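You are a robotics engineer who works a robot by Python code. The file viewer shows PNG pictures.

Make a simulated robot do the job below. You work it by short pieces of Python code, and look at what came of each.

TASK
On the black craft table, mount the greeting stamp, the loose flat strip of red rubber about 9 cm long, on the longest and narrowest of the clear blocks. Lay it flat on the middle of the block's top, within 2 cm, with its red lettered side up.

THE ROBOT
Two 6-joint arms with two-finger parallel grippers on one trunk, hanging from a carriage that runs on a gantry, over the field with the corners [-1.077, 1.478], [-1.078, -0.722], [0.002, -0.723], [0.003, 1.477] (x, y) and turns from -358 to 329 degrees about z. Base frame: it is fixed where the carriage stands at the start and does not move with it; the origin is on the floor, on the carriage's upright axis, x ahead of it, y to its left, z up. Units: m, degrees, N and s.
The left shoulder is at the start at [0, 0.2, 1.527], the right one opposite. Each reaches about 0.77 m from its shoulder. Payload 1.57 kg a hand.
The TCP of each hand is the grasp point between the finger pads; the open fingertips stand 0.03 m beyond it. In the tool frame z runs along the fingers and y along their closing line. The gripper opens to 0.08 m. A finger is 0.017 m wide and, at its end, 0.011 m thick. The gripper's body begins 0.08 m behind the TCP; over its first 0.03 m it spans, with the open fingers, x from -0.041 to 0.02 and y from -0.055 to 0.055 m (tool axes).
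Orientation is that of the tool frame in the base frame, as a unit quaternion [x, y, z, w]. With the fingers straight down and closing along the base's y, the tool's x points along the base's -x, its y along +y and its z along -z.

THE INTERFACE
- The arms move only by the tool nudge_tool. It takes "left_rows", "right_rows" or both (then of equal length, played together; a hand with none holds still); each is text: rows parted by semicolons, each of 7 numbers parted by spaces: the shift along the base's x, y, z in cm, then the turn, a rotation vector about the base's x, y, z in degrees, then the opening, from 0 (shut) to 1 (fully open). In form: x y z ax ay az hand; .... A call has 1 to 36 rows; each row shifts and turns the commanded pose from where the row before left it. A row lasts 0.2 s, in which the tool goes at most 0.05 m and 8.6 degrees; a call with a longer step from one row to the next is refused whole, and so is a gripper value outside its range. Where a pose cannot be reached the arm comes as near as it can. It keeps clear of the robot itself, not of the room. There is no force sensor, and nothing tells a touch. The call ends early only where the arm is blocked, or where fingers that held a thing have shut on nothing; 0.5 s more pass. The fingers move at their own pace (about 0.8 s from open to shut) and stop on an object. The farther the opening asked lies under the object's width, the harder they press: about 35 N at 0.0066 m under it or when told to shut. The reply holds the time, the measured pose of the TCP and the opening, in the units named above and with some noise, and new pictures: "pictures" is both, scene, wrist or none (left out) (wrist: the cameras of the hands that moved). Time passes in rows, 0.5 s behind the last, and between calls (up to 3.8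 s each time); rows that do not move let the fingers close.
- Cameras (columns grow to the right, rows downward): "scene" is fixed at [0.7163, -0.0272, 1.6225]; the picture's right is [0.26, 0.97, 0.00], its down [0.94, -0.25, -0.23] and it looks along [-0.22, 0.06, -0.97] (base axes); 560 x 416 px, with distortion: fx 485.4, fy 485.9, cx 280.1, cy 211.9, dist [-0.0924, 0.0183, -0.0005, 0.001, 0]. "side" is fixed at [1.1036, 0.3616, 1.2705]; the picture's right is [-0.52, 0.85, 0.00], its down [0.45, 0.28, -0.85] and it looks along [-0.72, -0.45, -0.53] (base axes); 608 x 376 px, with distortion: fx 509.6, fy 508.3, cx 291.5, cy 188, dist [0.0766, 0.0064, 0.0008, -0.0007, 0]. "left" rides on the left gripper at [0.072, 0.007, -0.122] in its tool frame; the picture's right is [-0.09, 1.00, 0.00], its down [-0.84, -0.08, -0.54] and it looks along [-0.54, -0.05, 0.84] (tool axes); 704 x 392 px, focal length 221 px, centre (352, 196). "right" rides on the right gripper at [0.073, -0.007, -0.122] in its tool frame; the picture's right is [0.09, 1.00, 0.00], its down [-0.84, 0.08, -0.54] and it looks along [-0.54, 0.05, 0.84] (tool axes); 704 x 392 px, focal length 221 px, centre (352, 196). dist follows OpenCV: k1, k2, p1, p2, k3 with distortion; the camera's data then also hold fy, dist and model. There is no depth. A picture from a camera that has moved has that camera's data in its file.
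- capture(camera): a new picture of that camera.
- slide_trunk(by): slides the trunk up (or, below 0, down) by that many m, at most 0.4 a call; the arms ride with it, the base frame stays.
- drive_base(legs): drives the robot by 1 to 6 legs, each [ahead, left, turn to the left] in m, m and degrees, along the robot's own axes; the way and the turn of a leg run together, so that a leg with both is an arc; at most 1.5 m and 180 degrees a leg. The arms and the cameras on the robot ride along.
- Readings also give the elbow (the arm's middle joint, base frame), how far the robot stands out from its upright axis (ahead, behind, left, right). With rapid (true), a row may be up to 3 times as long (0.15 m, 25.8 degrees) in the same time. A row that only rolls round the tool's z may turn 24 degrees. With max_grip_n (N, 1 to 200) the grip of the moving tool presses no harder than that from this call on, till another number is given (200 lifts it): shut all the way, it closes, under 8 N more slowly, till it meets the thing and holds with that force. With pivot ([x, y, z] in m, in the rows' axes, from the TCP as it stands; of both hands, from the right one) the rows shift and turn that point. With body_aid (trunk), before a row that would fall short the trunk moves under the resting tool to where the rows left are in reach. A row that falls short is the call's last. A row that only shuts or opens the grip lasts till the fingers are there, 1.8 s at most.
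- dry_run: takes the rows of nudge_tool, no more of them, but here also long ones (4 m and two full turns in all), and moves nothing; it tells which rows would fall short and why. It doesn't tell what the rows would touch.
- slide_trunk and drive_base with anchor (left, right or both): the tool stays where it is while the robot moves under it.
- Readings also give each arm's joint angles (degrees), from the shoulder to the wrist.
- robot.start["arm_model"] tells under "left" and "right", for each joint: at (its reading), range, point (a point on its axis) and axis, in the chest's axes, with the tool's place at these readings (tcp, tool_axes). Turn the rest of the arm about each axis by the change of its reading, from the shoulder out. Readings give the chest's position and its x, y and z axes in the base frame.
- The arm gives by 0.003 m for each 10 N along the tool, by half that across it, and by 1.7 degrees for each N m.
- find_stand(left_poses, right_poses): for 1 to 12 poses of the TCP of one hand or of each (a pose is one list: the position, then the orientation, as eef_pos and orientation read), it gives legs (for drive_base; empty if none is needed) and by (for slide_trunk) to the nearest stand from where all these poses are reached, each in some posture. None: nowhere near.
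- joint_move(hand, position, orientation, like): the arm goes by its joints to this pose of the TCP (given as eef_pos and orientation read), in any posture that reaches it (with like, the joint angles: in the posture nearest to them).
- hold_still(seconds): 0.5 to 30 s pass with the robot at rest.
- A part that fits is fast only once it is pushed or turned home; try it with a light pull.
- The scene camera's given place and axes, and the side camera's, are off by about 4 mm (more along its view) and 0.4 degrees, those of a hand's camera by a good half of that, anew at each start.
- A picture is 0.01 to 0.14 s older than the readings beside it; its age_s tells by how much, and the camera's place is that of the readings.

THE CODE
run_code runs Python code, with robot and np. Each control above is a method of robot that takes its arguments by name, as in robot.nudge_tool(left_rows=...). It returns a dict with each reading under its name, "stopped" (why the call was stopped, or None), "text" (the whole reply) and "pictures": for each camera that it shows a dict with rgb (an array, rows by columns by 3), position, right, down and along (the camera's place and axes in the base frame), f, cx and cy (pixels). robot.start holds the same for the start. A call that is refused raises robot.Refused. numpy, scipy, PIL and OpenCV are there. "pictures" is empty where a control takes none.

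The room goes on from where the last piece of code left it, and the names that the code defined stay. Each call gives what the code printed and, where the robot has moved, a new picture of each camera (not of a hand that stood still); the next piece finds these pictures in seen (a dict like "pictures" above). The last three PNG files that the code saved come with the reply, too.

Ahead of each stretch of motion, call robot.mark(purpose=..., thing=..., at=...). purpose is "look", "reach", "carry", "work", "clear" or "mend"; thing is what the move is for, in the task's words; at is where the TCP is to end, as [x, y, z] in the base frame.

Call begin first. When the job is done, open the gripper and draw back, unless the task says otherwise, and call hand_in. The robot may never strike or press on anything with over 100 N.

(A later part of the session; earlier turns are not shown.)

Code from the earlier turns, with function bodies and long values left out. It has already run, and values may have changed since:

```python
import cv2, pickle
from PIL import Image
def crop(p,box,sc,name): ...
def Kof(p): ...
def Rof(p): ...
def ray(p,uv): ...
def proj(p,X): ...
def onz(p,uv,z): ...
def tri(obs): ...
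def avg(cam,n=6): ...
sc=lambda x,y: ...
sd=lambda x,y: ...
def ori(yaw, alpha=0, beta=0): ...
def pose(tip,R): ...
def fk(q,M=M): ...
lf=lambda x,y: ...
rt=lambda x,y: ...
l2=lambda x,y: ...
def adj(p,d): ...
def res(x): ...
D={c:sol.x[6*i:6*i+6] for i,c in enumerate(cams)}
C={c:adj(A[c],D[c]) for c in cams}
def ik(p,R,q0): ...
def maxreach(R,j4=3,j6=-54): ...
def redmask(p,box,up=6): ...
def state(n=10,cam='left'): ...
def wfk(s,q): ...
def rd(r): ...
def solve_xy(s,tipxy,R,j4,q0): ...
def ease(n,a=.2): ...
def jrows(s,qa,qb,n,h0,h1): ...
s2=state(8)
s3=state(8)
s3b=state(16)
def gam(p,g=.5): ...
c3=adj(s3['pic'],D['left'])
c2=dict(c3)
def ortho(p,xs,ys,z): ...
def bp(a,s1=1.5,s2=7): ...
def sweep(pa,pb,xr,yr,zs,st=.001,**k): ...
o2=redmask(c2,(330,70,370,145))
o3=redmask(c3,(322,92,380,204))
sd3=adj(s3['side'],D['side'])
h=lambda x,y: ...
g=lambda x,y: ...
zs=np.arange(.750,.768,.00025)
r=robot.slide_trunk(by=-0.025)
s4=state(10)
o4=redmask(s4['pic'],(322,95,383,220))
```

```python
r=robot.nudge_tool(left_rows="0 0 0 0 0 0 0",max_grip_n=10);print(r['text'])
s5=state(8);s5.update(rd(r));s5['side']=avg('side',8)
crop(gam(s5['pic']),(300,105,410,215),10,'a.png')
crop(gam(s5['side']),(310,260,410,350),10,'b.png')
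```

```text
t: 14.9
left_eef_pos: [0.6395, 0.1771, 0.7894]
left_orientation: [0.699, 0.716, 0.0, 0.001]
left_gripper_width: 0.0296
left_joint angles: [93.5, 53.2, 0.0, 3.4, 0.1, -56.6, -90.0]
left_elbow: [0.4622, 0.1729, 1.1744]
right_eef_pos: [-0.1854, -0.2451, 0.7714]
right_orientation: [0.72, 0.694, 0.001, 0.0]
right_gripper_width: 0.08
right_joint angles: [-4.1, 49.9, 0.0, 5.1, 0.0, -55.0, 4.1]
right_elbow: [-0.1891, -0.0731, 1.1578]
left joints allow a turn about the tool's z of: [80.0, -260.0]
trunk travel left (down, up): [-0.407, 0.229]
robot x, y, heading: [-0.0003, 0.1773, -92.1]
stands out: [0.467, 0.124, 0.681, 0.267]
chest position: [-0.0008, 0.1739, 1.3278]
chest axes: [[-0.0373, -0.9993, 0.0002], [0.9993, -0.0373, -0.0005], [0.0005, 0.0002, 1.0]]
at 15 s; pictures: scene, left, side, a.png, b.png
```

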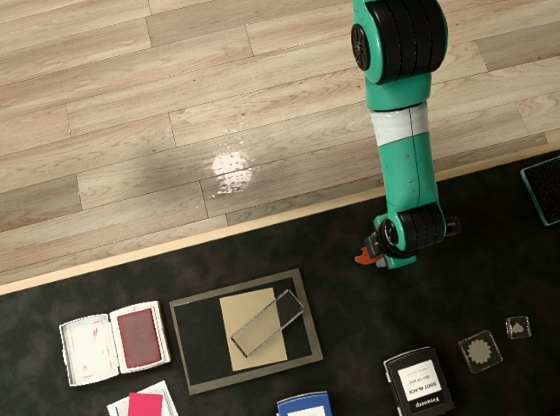

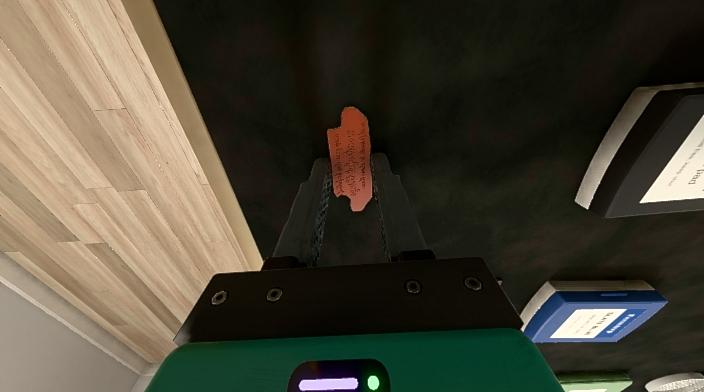

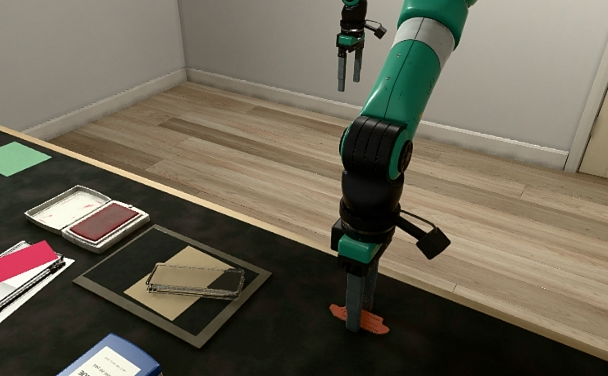

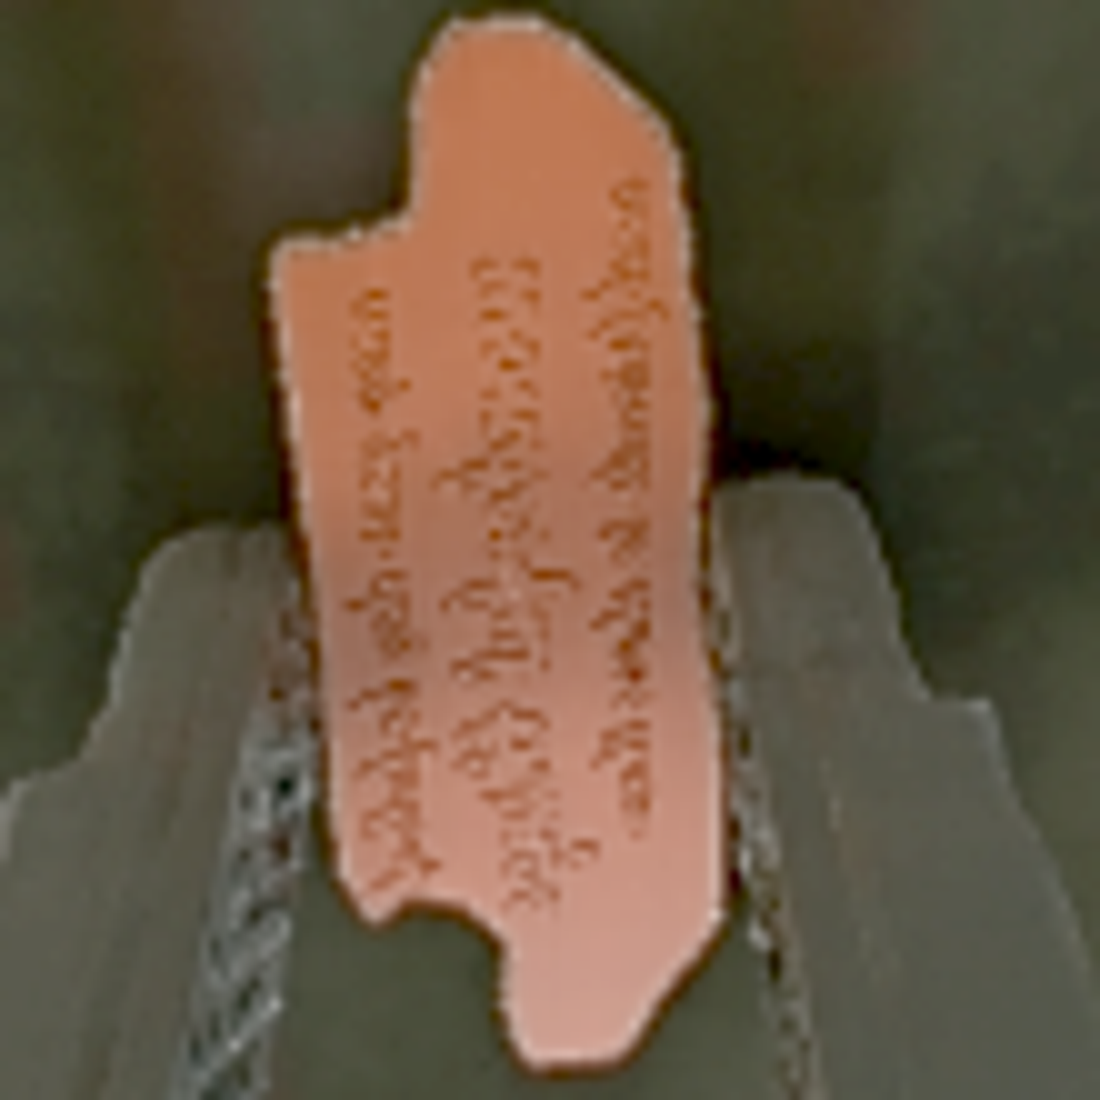

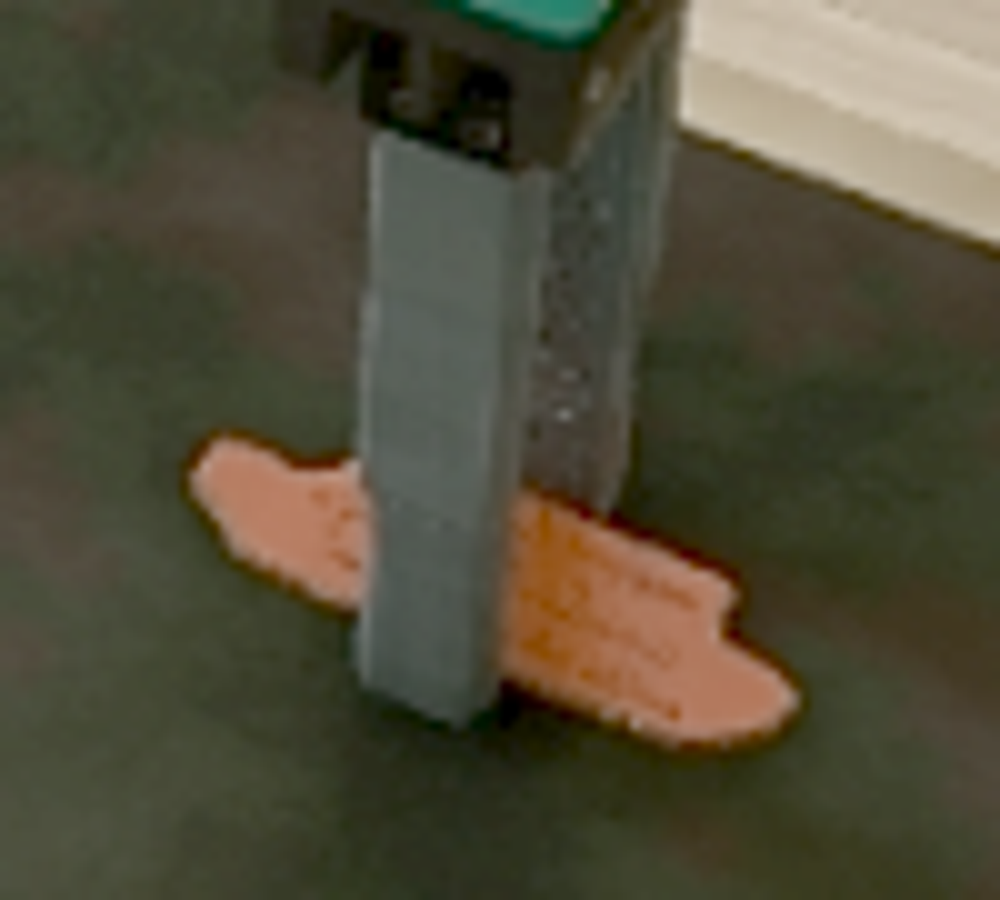

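```python
B=np.array([onz(C['scene'],sc(*a),.7805) for a in[(281,468),(515,275),(581,357),(348,552)]]);print(B.round(4))
bc=B.mean(0);dl=(B[1]-B[0]+B[2]-B[3])/2;byaw=np.degrees(np.arctan2(dl[1],dl[0]))-90
print(bc,byaw,np.linalg.norm(dl),np.linalg.norm(B[3]-B[0]))
robot.mark(purpose='carry',thing='greeting stamp',at=[float(bc[0])-.004,float(bc[1])-.002,0.814])
r=robot.slide_trunk(by=0.015);print(r['text'])
s6=state(8);s6.update(rd(r));s6['side']=avg('side',8)
crop(gam(s6['pic']),(300,105,410,215),10,'a.png')
crop(gam(s6['side']),(310,260,410,350),10,'b.png')
```

```text
[[ 0.7152 -0.1119  0.7805]
 [ 0.662   0.0051  0.7805]
 [ 0.7029  0.0232  0.7805]
 [ 0.7559 -0.0929  0.7805]]
[ 0.70900477 -0.04414233  0.7805    ] 24.504636329596664 0.1281189340801559 0.04492402534785108
t: 15.8
left_eef_pos: [0.6409, 0.1766, 0.8029]
left_orientation: [0.699, 0.715, 0.003, 0.004]
left_gripper_width: 0.0296
left_joint angles: [93.5, 53.4, 0.0, 2.4, 0.1, -55.2, -90.1]
left_elbow: [0.4646, 0.1733, 1.1878]
right_eef_pos: [-0.1861, -0.2442, 0.786]
right_orientation: [0.72, 0.694, 0.001, 0.0]
right_gripper_width: 0.08
right_joint angles: [-4.0, 50.0, 0.0, 5.0, 0.0, -55.0, 4.0]
right_elbow: [-0.1912, -0.0738, 1.1725]
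trunk travel left (down, up): [-0.422, 0.214]
robot x, y, heading: [-0.0002, 0.1774, -92.1]
stands out: [0.467, 0.124, 0.681, 0.267]
chest position: [0.0004, 0.1734, 1.3409]
chest axes: [[-0.0372, -0.9993, 0.0], [0.9993, -0.0372, 0.0], [0.0, 0.0, 1.0]]
at 16 s; pictures: scene, right, left, side, a.png, b.png
```

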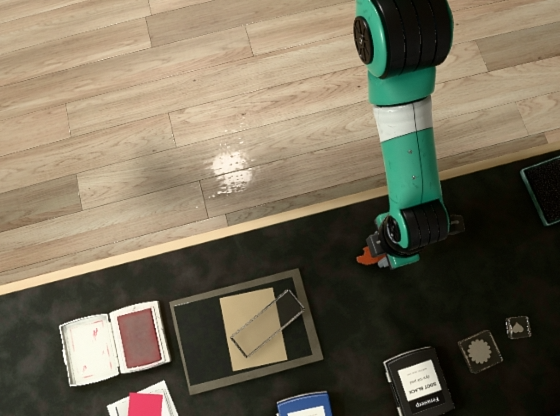

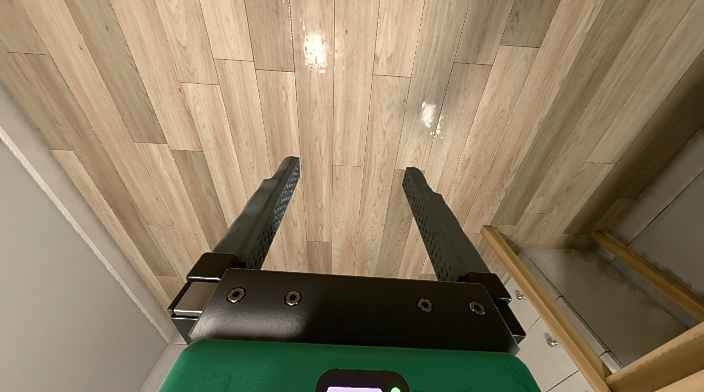

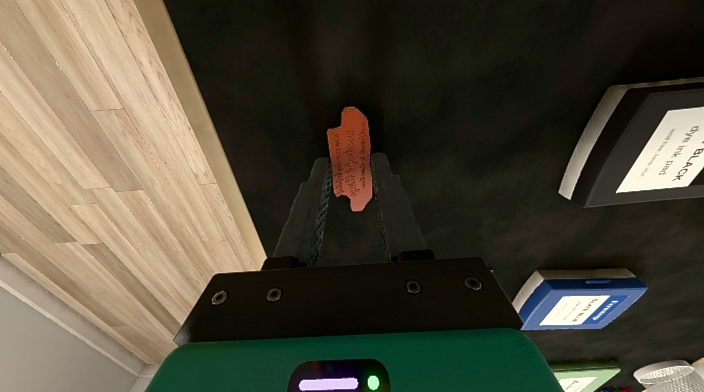

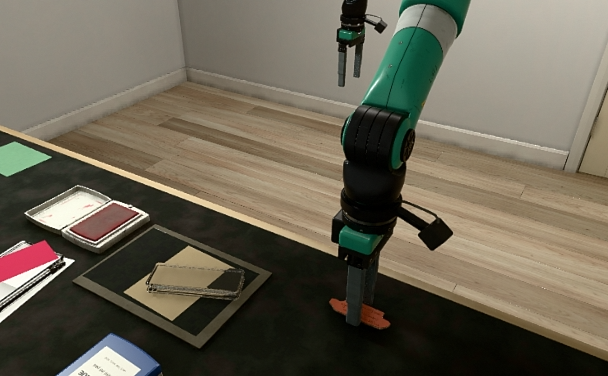

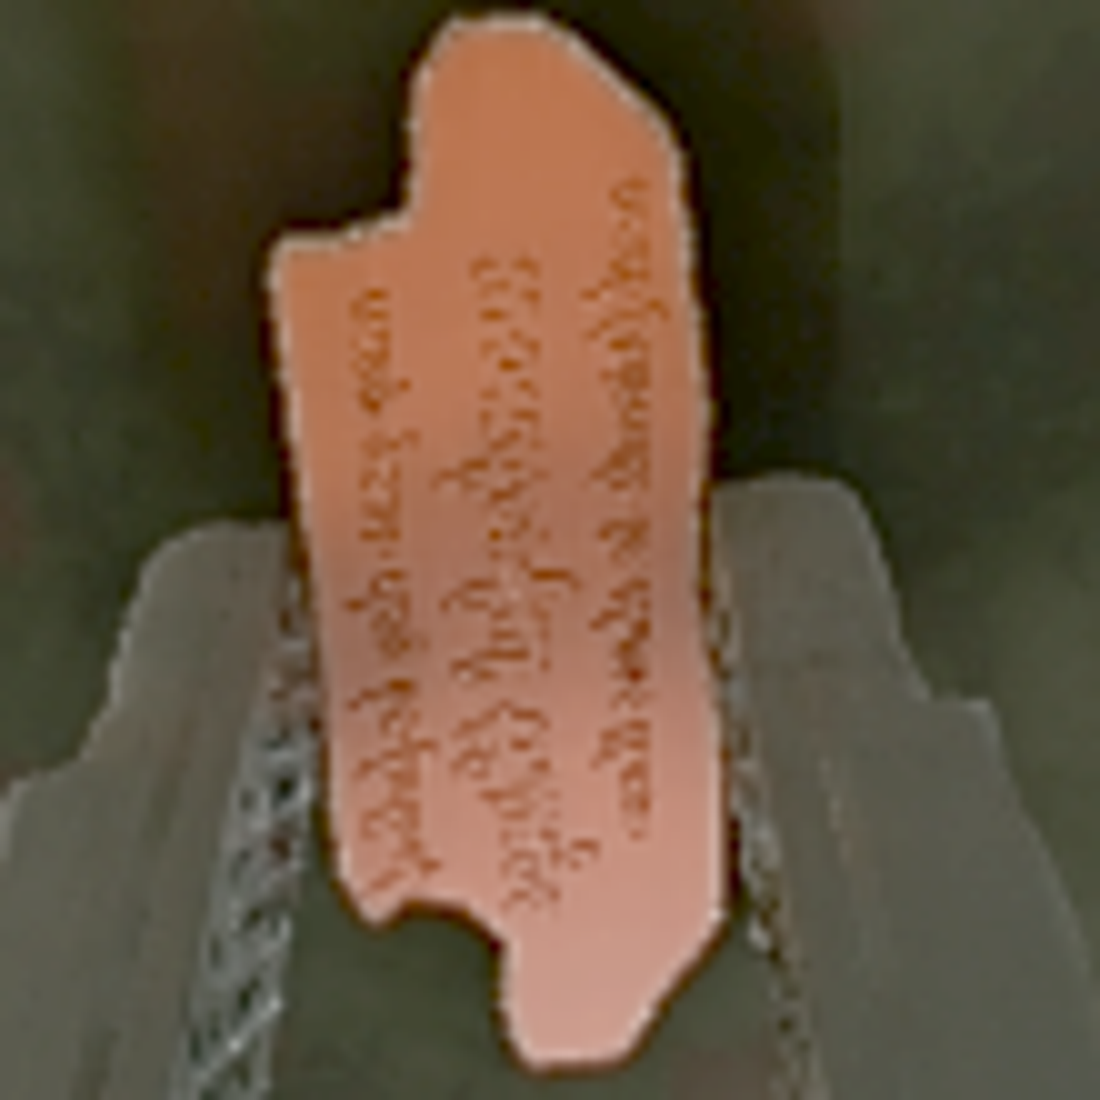

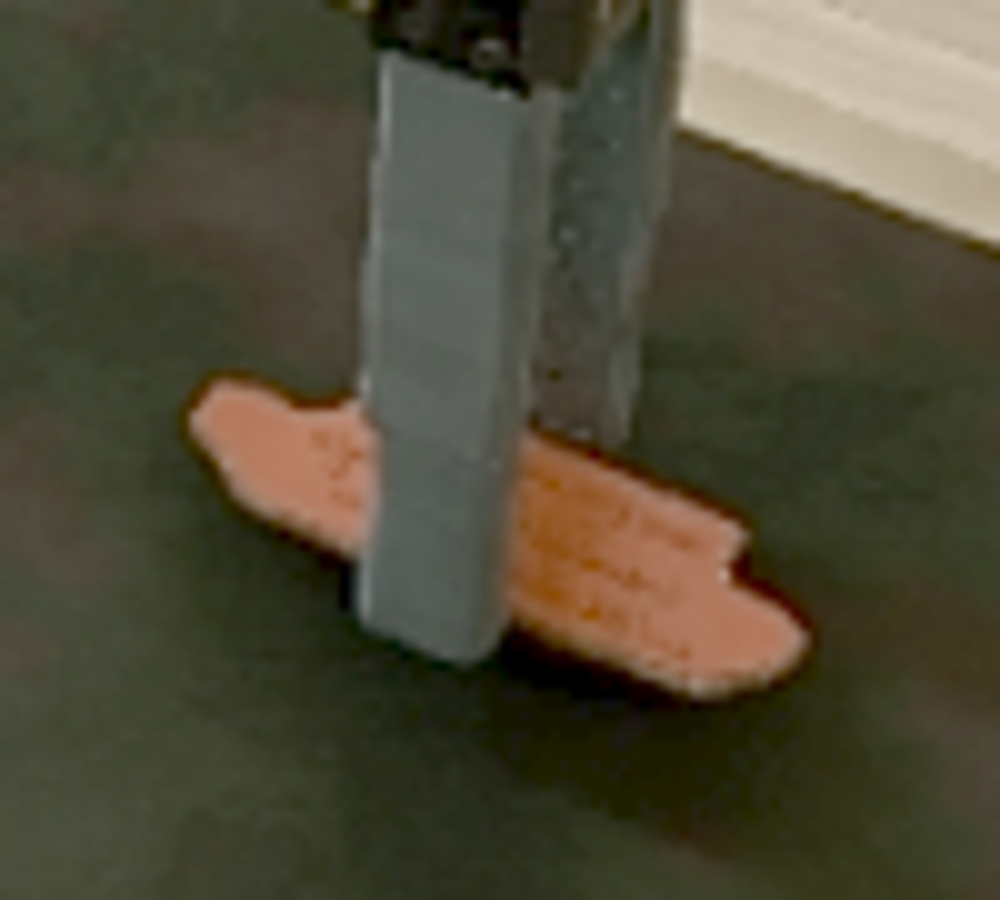

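```python
c6=adj(s6['pic'],D['left'])
w=(np.array([onz(c6,uv,s6['p'][2]-.0275)[:2] for uv in redmask(c6,(322,95,383,220))])*1000).astype(np.float32)
print('stamp',cv2.minAreaRect(w),'tcp',s6['p'],'tool yaw',np.degrees(np.arctan2(*s6['R'].as_matrix()[[1,0],1])))
s6['cp']=np.array([-0.0003,0.174,1.3422])
off=s6['p']-wfk(s6,s6['q'])[0];print('off',off)
Rp=ori(26,0,8.8)
tp,qq=maxreach(Rp,2.3,-54.8);print(tp,qq)
qp=solve_xy(s6,[.708,0.174-.0074+tp[1]],Rp,2.3,[93,60,0,2,-4,-55,-65]);pp,_=wfk(s6,qp);print(qp,pp)
rows=jrows(s6,s6['q'],qp,7,0,0)
d=robot.dry_run(left_rows=rows);print(d['text'])
if 'every row' in d['text']:
    r=robot.nudge_tool(left_rows=rows);print(r['text'])
    s7=rd(r);tip=s7['p']+.03*s7['R'].as_matrix()[:,2];print('tip',tip)
    if r['stopped'] is None and s7['w']>.025 and tip[2]>.81:
        b=s7['cR'].T@np.array([0,bc[1]-tip[1],0])
        r=robot.drive_base(legs=[[float(b[0]),float(b[1]),0]]);print(r['text'])
```

```text
stamp ((642.5770263671875, 175.27371215820312), (84.08440399169922, 30.865577697753906), 88.76718139648438) tcp [0.6409 0.1766 0.8029] tool yaw 1.2970281370574372
off [ 0.00073167 -0.00016302 -0.00080726]
[ 0.7082  0.0345 -0.5094] [ 92.1  60.5  -4.3 -63.9]
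[ 94.24147358  60.54182552   0.           2.3         -4.34390535
 -54.86031669 -63.85684682] [0.70387492 0.19908806 0.86298639]
every row is in reach
t: 17.7
left_eef_pos: [0.7039, 0.1986, 0.8617]
left_orientation: [0.528, 0.845, 0.069, 0.039]
left_gripper_width: 0.0296
left_joint angles: [93.9, 60.6, 0.0, 2.3, -4.9, -54.8, -63.2]
left_elbow: [0.4772, 0.176, 1.2212]
right_eef_pos: [-0.1861, -0.2442, 0.7862]
right_orientation: [0.72, 0.694, 0.001, 0.0]
right_gripper_width: 0.08
right_joint angles: [-4.0, 50.2, 0.0, 4.5, 0.0, -54.8, 4.0]
right_elbow: [-0.1887, -0.0706, 1.1725]
left joints allow a turn about the tool's z of: [110.0, -230.0]
trunk travel left (down, up): [-0.422, 0.214]
robot x, y, heading: [-0.0002, 0.1774, -92.1]
stands out: [0.467, 0.132, 0.738, 0.267]
chest position: [0.0004, 0.1734, 1.3409]
chest axes: [[-0.0372, -0.9993, 0.0], [0.9993, -0.0372, 0.0], [0.0, 0.0, 1.0]]
tip [0.70806701 0.20086484 0.83207726]
t: 19.7
left_eef_pos: [0.7048, -0.0397, 0.8622]
left_orientation: [0.529, 0.845, 0.068, 0.039]
left_gripper_width: 0.0296
left_joint angles: [93.9, 60.6, 0.0, 2.3, -5.0, -54.8, -63.2]
left_elbow: [0.4819, -0.0641, 1.2207]
right_eef_pos: [-0.1864, -0.4838, 0.7848]
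right_orientation: [0.721, 0.693, -0.001, -0.001]
right_gripper_width: 0.08
right_joint angles: [-4.0, 50.2, 0.0, 4.5, 0.0, -54.8, 4.0]
right_elbow: [-0.1904, -0.3127, 1.1738]
trunk travel left (down, up): [-0.421, 0.215]
robot x, y, heading: [-0.0001, -0.0631, -92.3]
stands out: [0.467, 0.132, 0.738, 0.267]
chest position: [-0.0002, -0.0634, 1.3409]
chest axes: [[-0.0386, -0.9993, 0.0001], [0.9993, -0.0386, 0.0], [0.0, 0.0001, 1.0]]
at 20 s; pictures: scene, right, left, side
```

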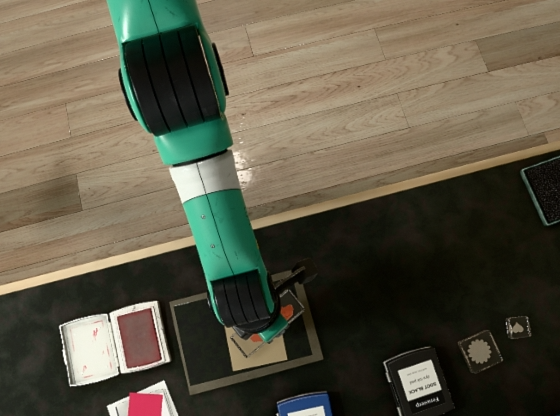

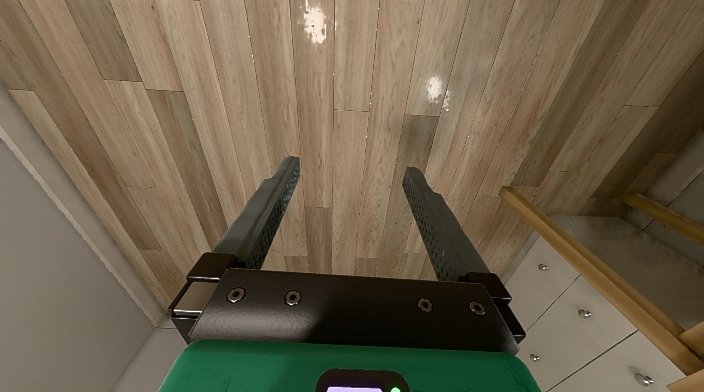

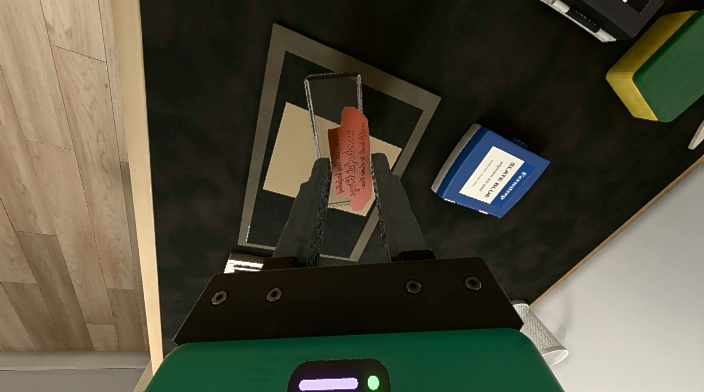

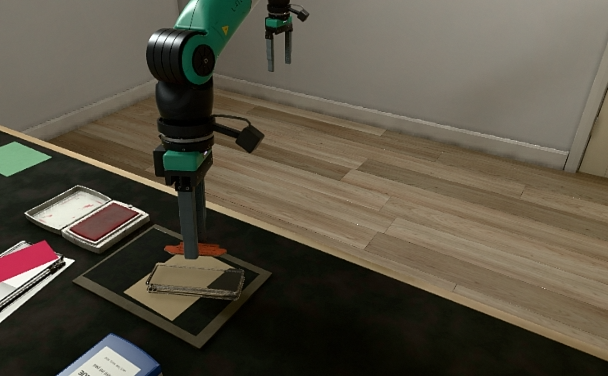

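```python
s8=state(10);s8.update(rd(r));s8['side']=avg('side',10)
c8=adj(s8['pic'],D['left']);sd8=adj(s8['side'],D['side'])
print({k:v for k,v in s8['pic'].items() if k!='rgb'})
R8=s8['R'].as_matrix();print('tcp from cam',s8['pic']['position']-R8@[.072,.007,-.122],'tip',s8['p']+.03*R8[:,2])
def overlay(p,box,scl,polys,name,g_=.7):
    im=np.array(Image.fromarray(gam(p,g_)).crop(box).resize(((box[2]-box[0])*scl,(box[3]-box[1])*scl),Image.BICUBIC))
    for X,col in polys:
        for u in (proj(p,X)+.5-box[:2])*scl: cv2.drawMarker(im,tuple(int(round(v)) for v in u),col,cv2.MARKER_CROSS,14,1)
    Image.fromarray(im).save(name)
B0=B.copy();B0[:,2]=.764
overlay(c8,(285,60,400,220),7,[(B,(0,255,0)),(B0,(0,128,255))],'a.png')
overlay(sd8,(135,230,255,310),10,[(B,(0,255,0)),(B0,(0,128,255))],'b.png')
overlay(C['right'],(355,235,445,285),13,[(B,(0,255,0)),(B0,(0,128,255))],'c.png')
```

```text
{'position': array([0.6639, 0.0184, 0.9832]), 'right': array([0.9244, 0.3475, 0.1571]), 'down': array([ 0.2223, -0.8257,  0.5185]), 'along': array([ 0.3099, -0.4443, -0.8405]), 'f': 220.6, 'cx': 352.0, 'cy': 196.0, 'age_s': 0.048}
tcp from cam [ 0.70598145 -0.04038125  0.86117166] tip [ 0.70893557 -0.03749028  0.8325687 ]
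at 20 s; pictures: a.png, b.png, c.png
```

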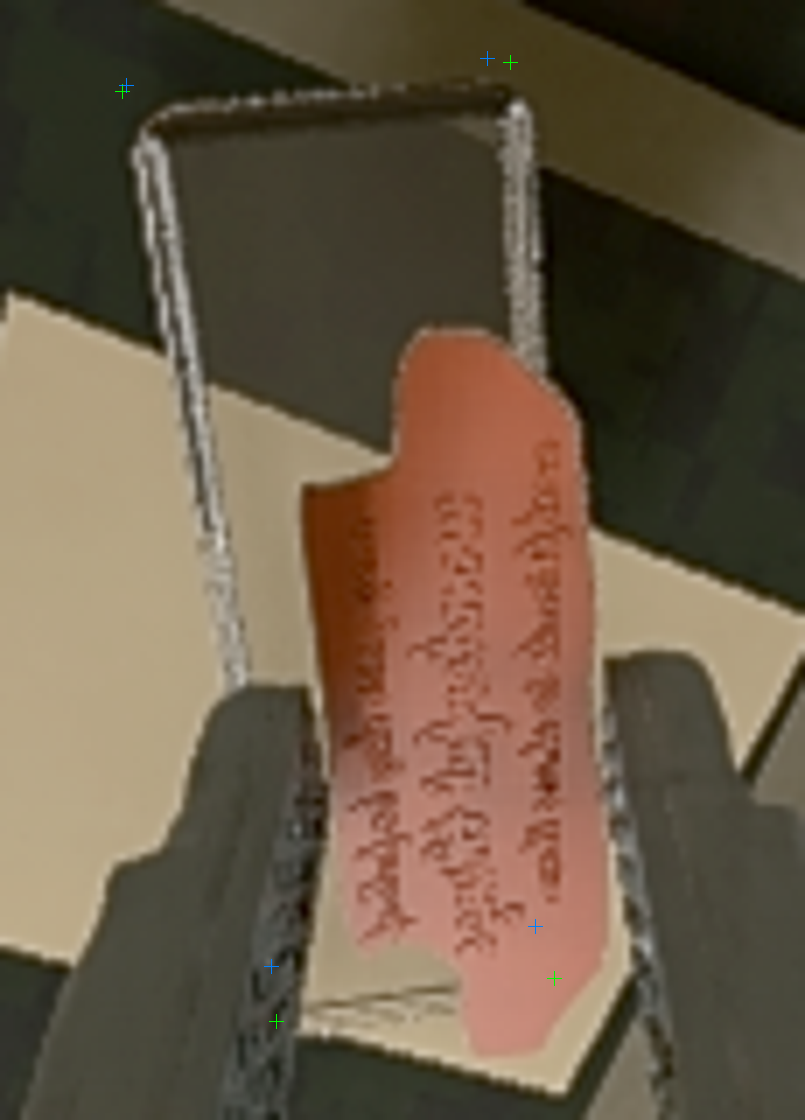

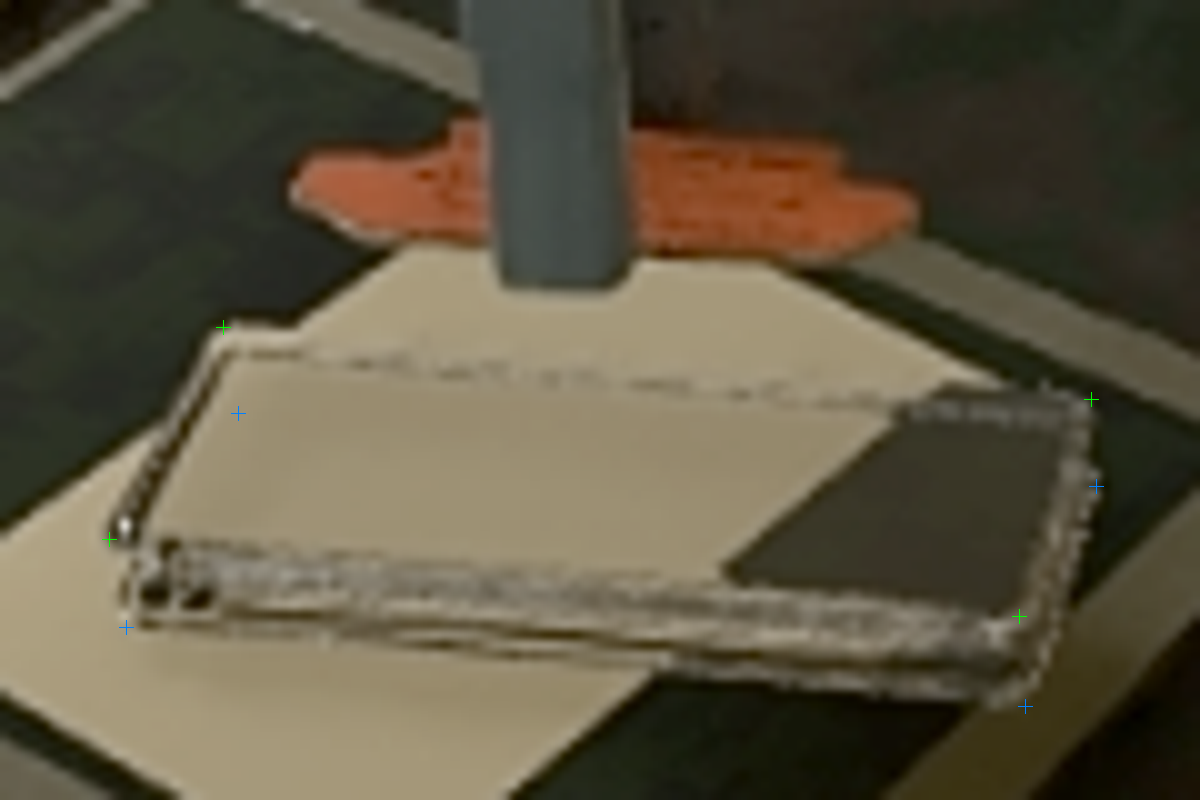

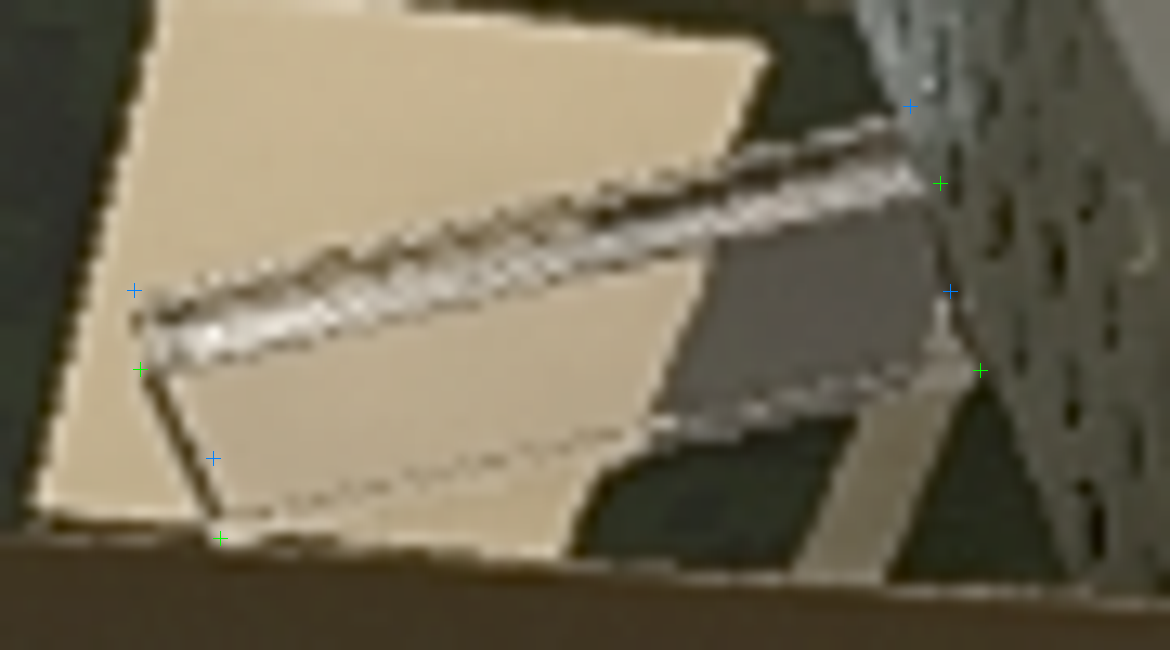

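```python
r=robot.slide_trunk(by=-0.043);print(r['text'])
s9=state(10);s9.update(rd(r));s9['side']=avg('side',10)
c9=adj(s9['pic'],D['left']);sd9=adj(s9['side'],D['side'])
print({k:v for k,v in s9['pic'].items() if k!='rgb'})
overlay(c9,(290,65,410,240),6,[(B,(0,255,0))],'a.png')
overlay(sd9,(135,230,255,310),10,[(B,(0,255,0))],'b.png')
```

```text
t: 21.1
left_eef_pos: [0.7056, -0.0424, 0.8191]
left_orientation: [0.528, 0.845, 0.069, 0.039]
left_gripper_width: 0.0296
left_joint angles: [93.9, 60.5, 0.0, 2.4, -5.0, -54.8, -63.1]
left_elbow: [0.479, -0.0598, 1.181]
right_eef_pos: [-0.1856, -0.484, 0.7422]
right_orientation: [0.721, 0.693, -0.001, -0.001]
right_gripper_width: 0.08
right_joint angles: [-4.0, 50.2, 0.0, 4.5, 0.0, -54.7, 4.0]
right_elbow: [-0.1921, -0.3117, 1.1318]
trunk travel left (down, up): [-0.378, 0.258]
robot x, y, heading: [-0.003, -0.0623, -92.3]
stands out: [0.467, 0.132, 0.738, 0.267]
chest position: [0.0012, -0.0658, 1.2984]
chest axes: [[-0.0386, -0.9993, 0.0], [0.9993, -0.0386, 0.0], [0.0, 0.0, 1.0]]
{'position': array([0.6631, 0.0185, 0.9409]), 'right': array([0.9249, 0.3471, 0.1554]), 'down': array([ 0.2226, -0.8253,  0.5189]), 'along': array([ 0.3083, -0.4454, -0.8405]), 'f': 220.6, 'cx': 352.0, 'cy': 196.0, 'age_s': 0.04}
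at 21 s; pictures: scene, right, left, side, a.png, b.png
```

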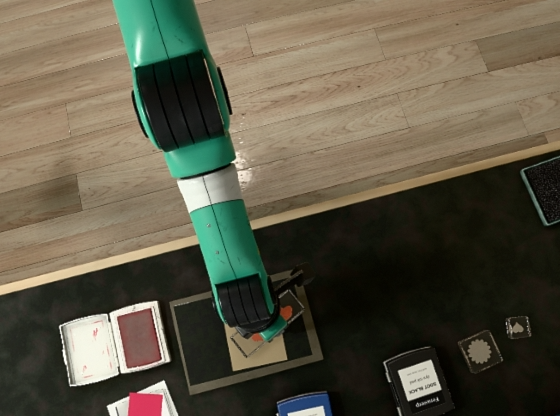

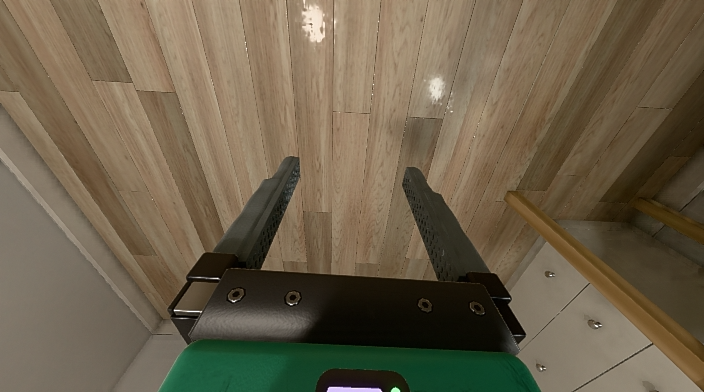

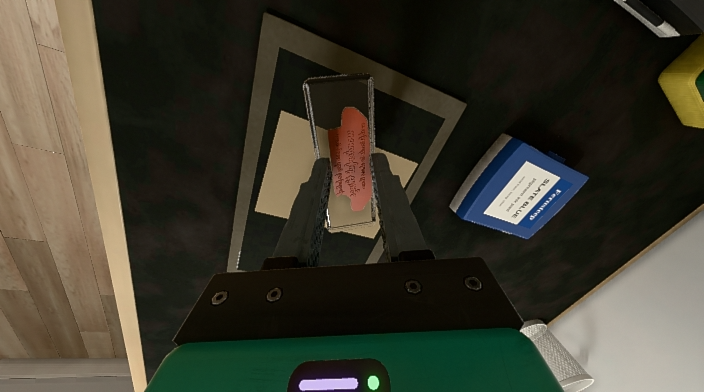

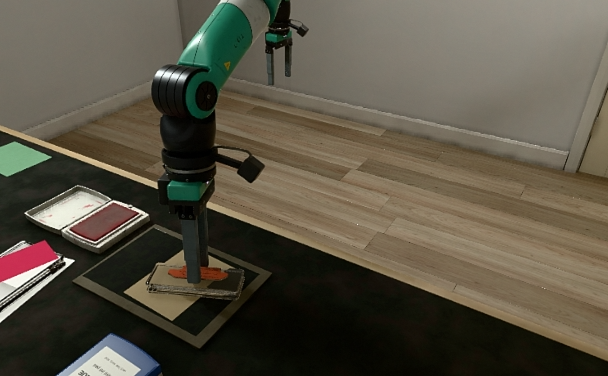

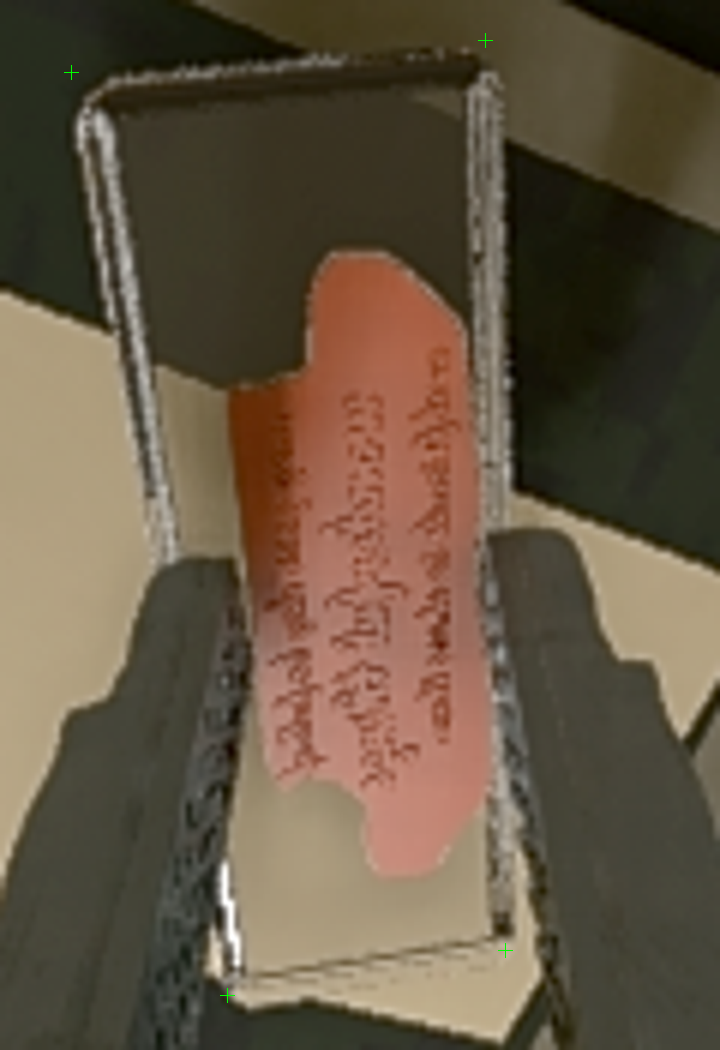

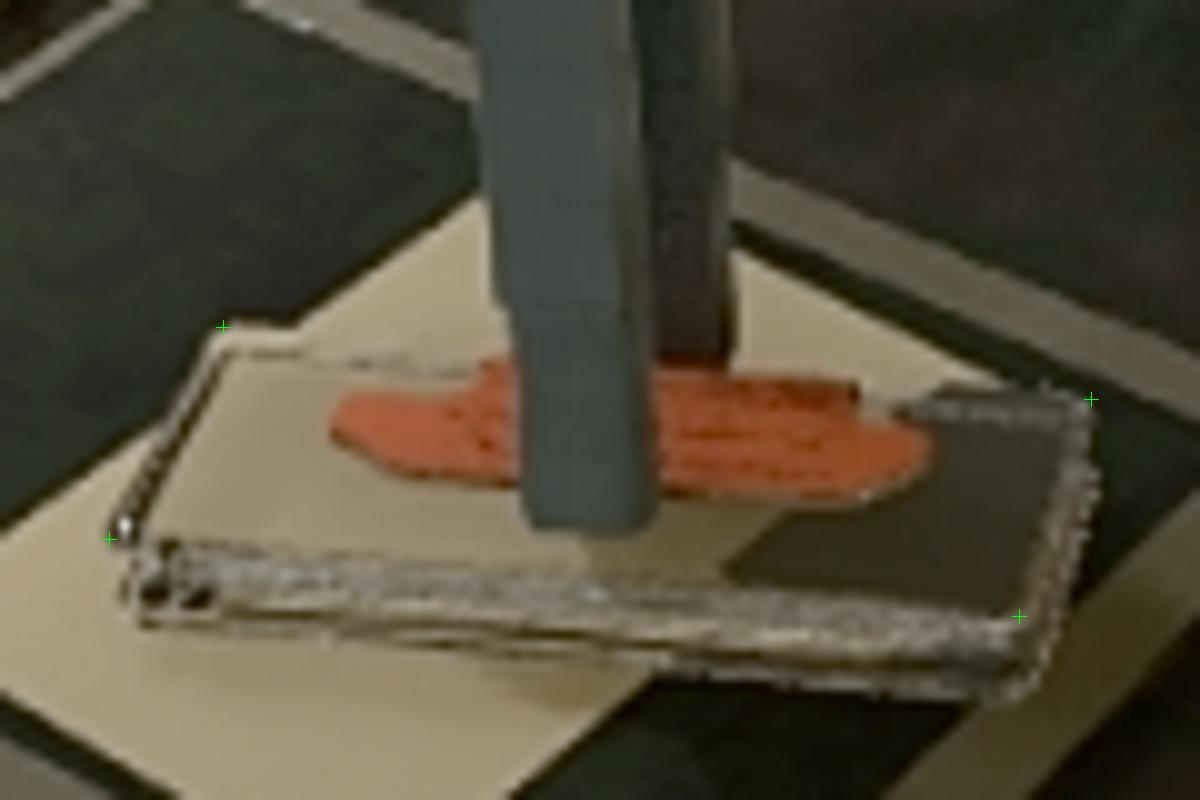

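```python
h=lambda x,y:(290+x/6-.5,65+y/6-.5); g=lambda x,y:(135+x/10-.5,230+y/10-.5)
ex=np.array([np.cos(np.radians(byaw)),np.sin(np.radians(byaw)),0]);ey=np.array([-ex[1],ex[0],0])
def rel(X): return (np.array([(X-bc)@ex,(X-bc)@ey,X[2]])*1000).round(1)
for n,a,b in[('stamp near +y',(228,388),(858,383)),('stamp near -y',(280,788),(485,358)),('stamp end +y',(360,253),(935,440)),('stamp end -y',(400,878),(332,420)),('blk near +y',(92,100),(1078,402)),('blk near -y',(236,990),(226,332)),('blk far -y',(503,938),(122,528)),('blk far +y',(482,75),(1008,618))]:
    X,e=tri([(c9,h(*a)),(sd9,g(*b))]);print(n,rel(X),e)
# block's near top edge as the meet of two sight planes
def plane(p,u,v):
    o,a=ray(p,u);_,b=ray(p,v);n=np.cross(a,b);n/=np.linalg.norm(n);return n,n@o
def meet(P1,P2):
    return np.linalg.solve(np.array([P1[0],P2[0],ey]),[P1[1],P2[1],ey@bc])
print('blk edge outer',rel(meet(plane(c9,h(78,130),h(152,555)),plane(sd9,g(260,325),g(1000,388)))))
print('blk edge inner',rel(meet(plane(c9,h(116,130),h(180,555)),plane(sd9,g(260,354),g(1000,413)))))
print('blk edge mid',rel(meet(plane(c9,h(97,130),h(166,555)),plane(sd9,g(260,325),g(1000,388)))))
print('stamp edge',rel(meet(plane(c9,h(228,400),h(268,760)),plane(sd9,g(500,357),g(850,381)))))
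```

```text
stamp near +y [-10.5  33.1 790.5] [array([-0.3, -1.1]), array([-0.5, -0.1])]
stamp near -y [-10.3 -20.9 790. ] [array([-0. , -0.9]), array([-0.4, -0.3])]
stamp end +y [  4.8  47.4 795. ] [array([-0.5, -2.3]), array([-1. , -0.1])]
stamp end -y [  5.1 -38.  790.4] [array([-0. , -1.3]), array([-0.6, -0.5])]
blk near +y [-20.8  62.1 781. ] [array([-0.4, -1. ]), array([-0.4,  0. ])]
blk near -y [-20.9 -63.2 780.9] [array([-0., -0.]), array([0., 0.])]
blk far -y [ 21.9 -61.5 781.6] [array([-0. ,  0.8]), array([0.4, 0.4])]
blk far +y [ 22.   61.2 779.5] [array([-0.3, -1.4]), array([-0.6, -0. ])]
blk edge outer [-22.4  -0.  781.2]
blk edge inner [-19.1  -0.  779.1]
blk edge mid [-20.7  -0.  782.8]
stamp edge [-11.2  -0.  789.4]
at 21 s; pictures: none, as the robot has not moved
```

```python
q=s9['q'];q2=q+np.array([-.35,-.5,0,0,0,0,.35])
tipof=lambda q:(lambda p,R:p+.03*R.as_matrix()[:,2])(*wfk(s9,q))
dt=tipof(q2)-tipof(q);print(dt*1000,dt@ex*1000,dt@ey*1000)
rows=jrows(s9,q,q2,2,0,0)
d=robot.dry_run(left_rows=rows);print(d['text'])
r=robot.nudge_tool(left_rows=rows);print(r['text'])
s10=state(10);s10.update(rd(r));s10['side']=avg('side',10)
c10=adj(s10['pic'],D['left']);sd10=adj(s10['side'],D['side'])
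overlay(c10,(290,65,410,240),6,[(B,(0,255,0))],'a.png')
overlay(sd10,(135,230,255,310),10,[(B,(0,255,0))],'b.png')
```

```text
[-4.26403106 -3.21830167 -4.43495792] -5.214804944533086 -1.1598430362031789
every row is in reach
t: 21.9
left_eef_pos: [0.7022, -0.0451, 0.8159]
left_orientation: [0.529, 0.845, 0.068, 0.036]
left_gripper_width: 0.0295
left_joint angles: [93.4, 60.0, 0.0, 2.8, -5.2, -55.1, -62.6]
left_elbow: [0.4779, -0.0689, 1.1766]
right_eef_pos: [-0.1866, -0.4831, 0.7412]
right_orientation: [0.721, 0.693, -0.001, -0.001]
right_gripper_width: 0.08
right_joint angles: [-4.0, 50.2, 0.0, 4.4, 0.0, -54.7, 4.0]
right_elbow: [-0.1915, -0.3091, 1.132]
left joints allow a turn about the tool's z of: [110.0, -230.0]
trunk travel left (down, up): [-0.378, 0.258]
robot x, y, heading: [-0.003, -0.0623, -92.3]
stands out: [0.466, 0.128, 0.736, 0.267]
chest position: [0.0015, -0.0657, 1.2984]
chest axes: [[-0.0385, -0.9993, -0.0001], [0.9993, -0.0385, 0.0003], [-0.0003, -0.0001, 1.0]]
at 22 s; pictures: scene, left, side, a.png, b.png
```

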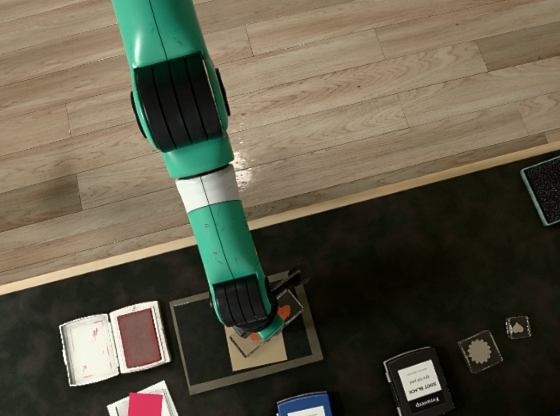

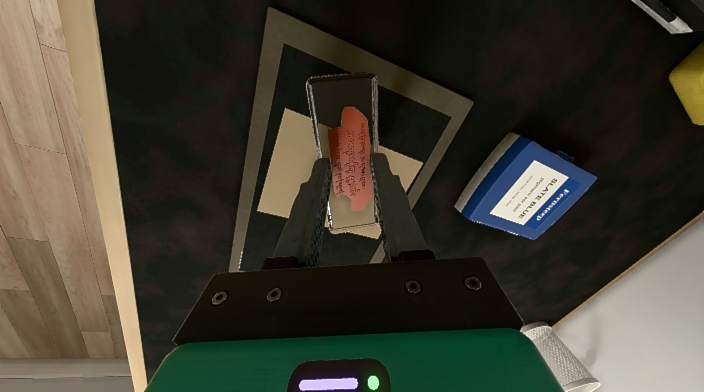

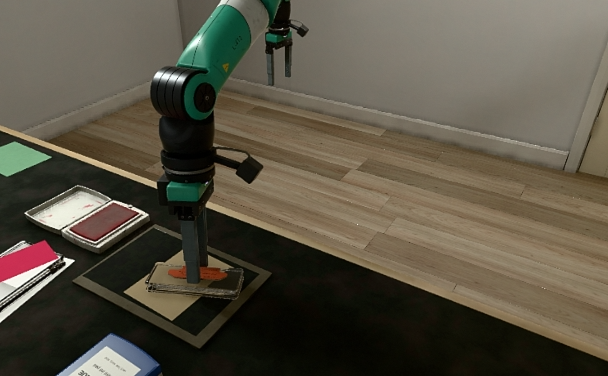

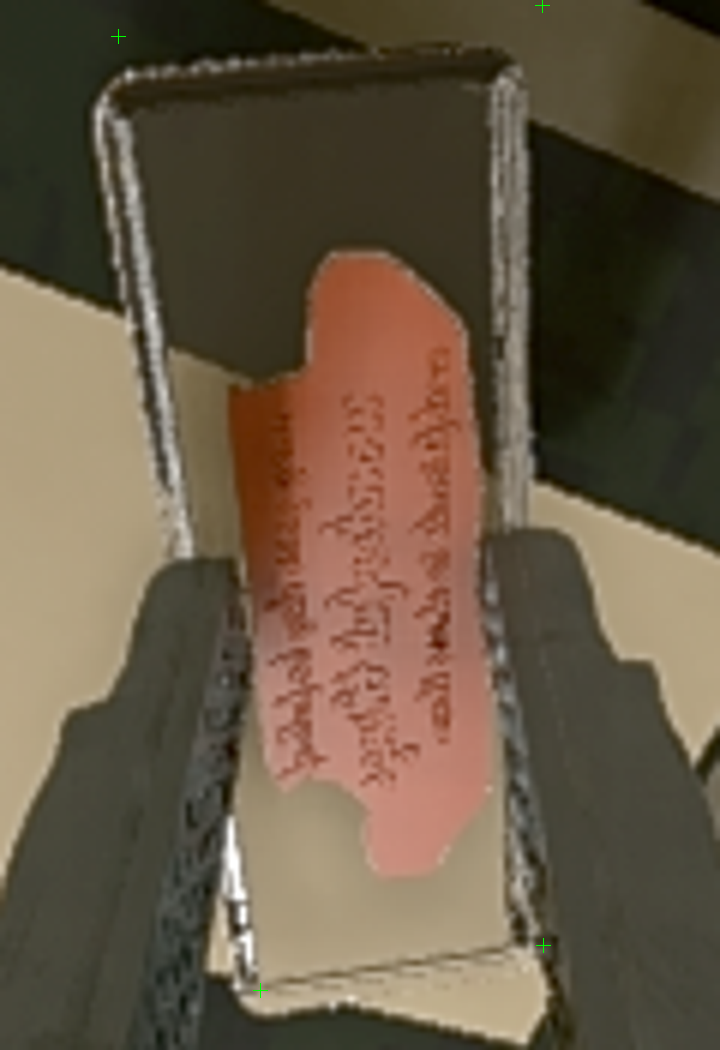

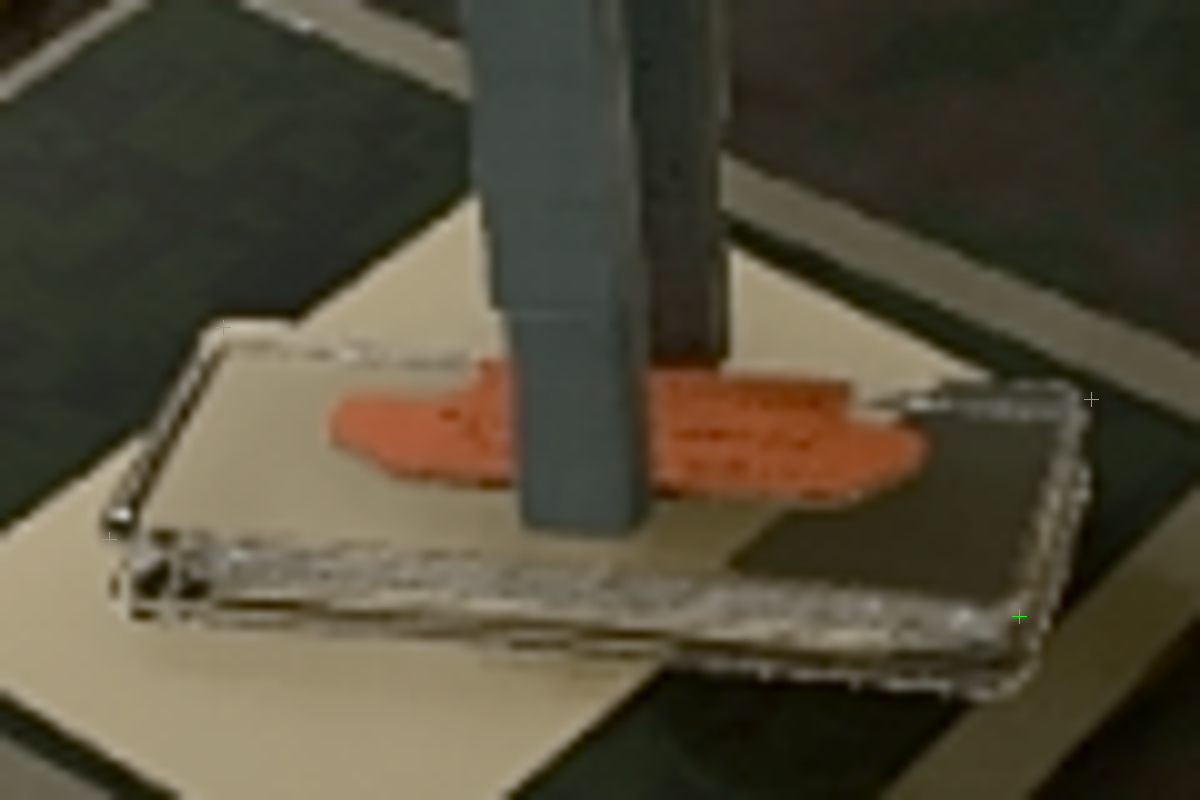

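```python
robot.mark(purpose='clear',thing='greeting stamp',at=[0.704,-0.044,0.968])
q=s10['q'];q2=q+np.array([.1,.2,0,0,0,0,-.1])
row=jrows(s10,q,q2,1,.45,.45)
r=robot.nudge_tool(left_rows=row+";0 0 0 0 0 0 0.6");print(r['text'])
s11=state(8);s11.update(rd(r));s11['side']=avg('side',8)
c11=adj(s11['pic'],D['left']);sd11=adj(s11['side'],D['side'])
overlay(c11,(290,65,410,240),6,[(B,(0,255,0))],'a.png')
overlay(sd11,(135,230,255,310),10,[(B,(0,255,0))],'b.png')
```

```text
t: 22.5
left_eef_pos: [0.7038, -0.0443, 0.8179]
left_orientation: [0.529, 0.845, 0.068, 0.036]
left_gripper_width: 0.0477
left_joint angles: [93.5, 59.7, 0.0, 3.8, -5.1, -55.8, -62.8]
left_elbow: [0.4776, -0.0624, 1.1701]
right_eef_pos: [-0.1869, -0.4833, 0.7412]
right_orientation: [0.721, 0.693, -0.001, -0.001]
right_gripper_width: 0.08
right_joint angles: [-4.0, 50.2, 0.0, 4.4, 0.0, -54.7, 4.0]
right_elbow: [-0.1915, -0.3085, 1.1317]
left joints allow a turn about the tool's z of: [110.0, -230.0]
trunk travel left (down, up): [-0.378, 0.258]
robot x, y, heading: [-0.003, -0.0623, -92.3]
stands out: [0.467, 0.129, 0.74, 0.267]
chest position: [0.0013, -0.0658, 1.2983]
chest axes: [[-0.0387, -0.9993, 0.0], [0.9993, -0.0387, 0.0002], [-0.0002, 0.0, 1.0]]
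at 23 s; pictures: scene, left, side, a.png, b.png
```

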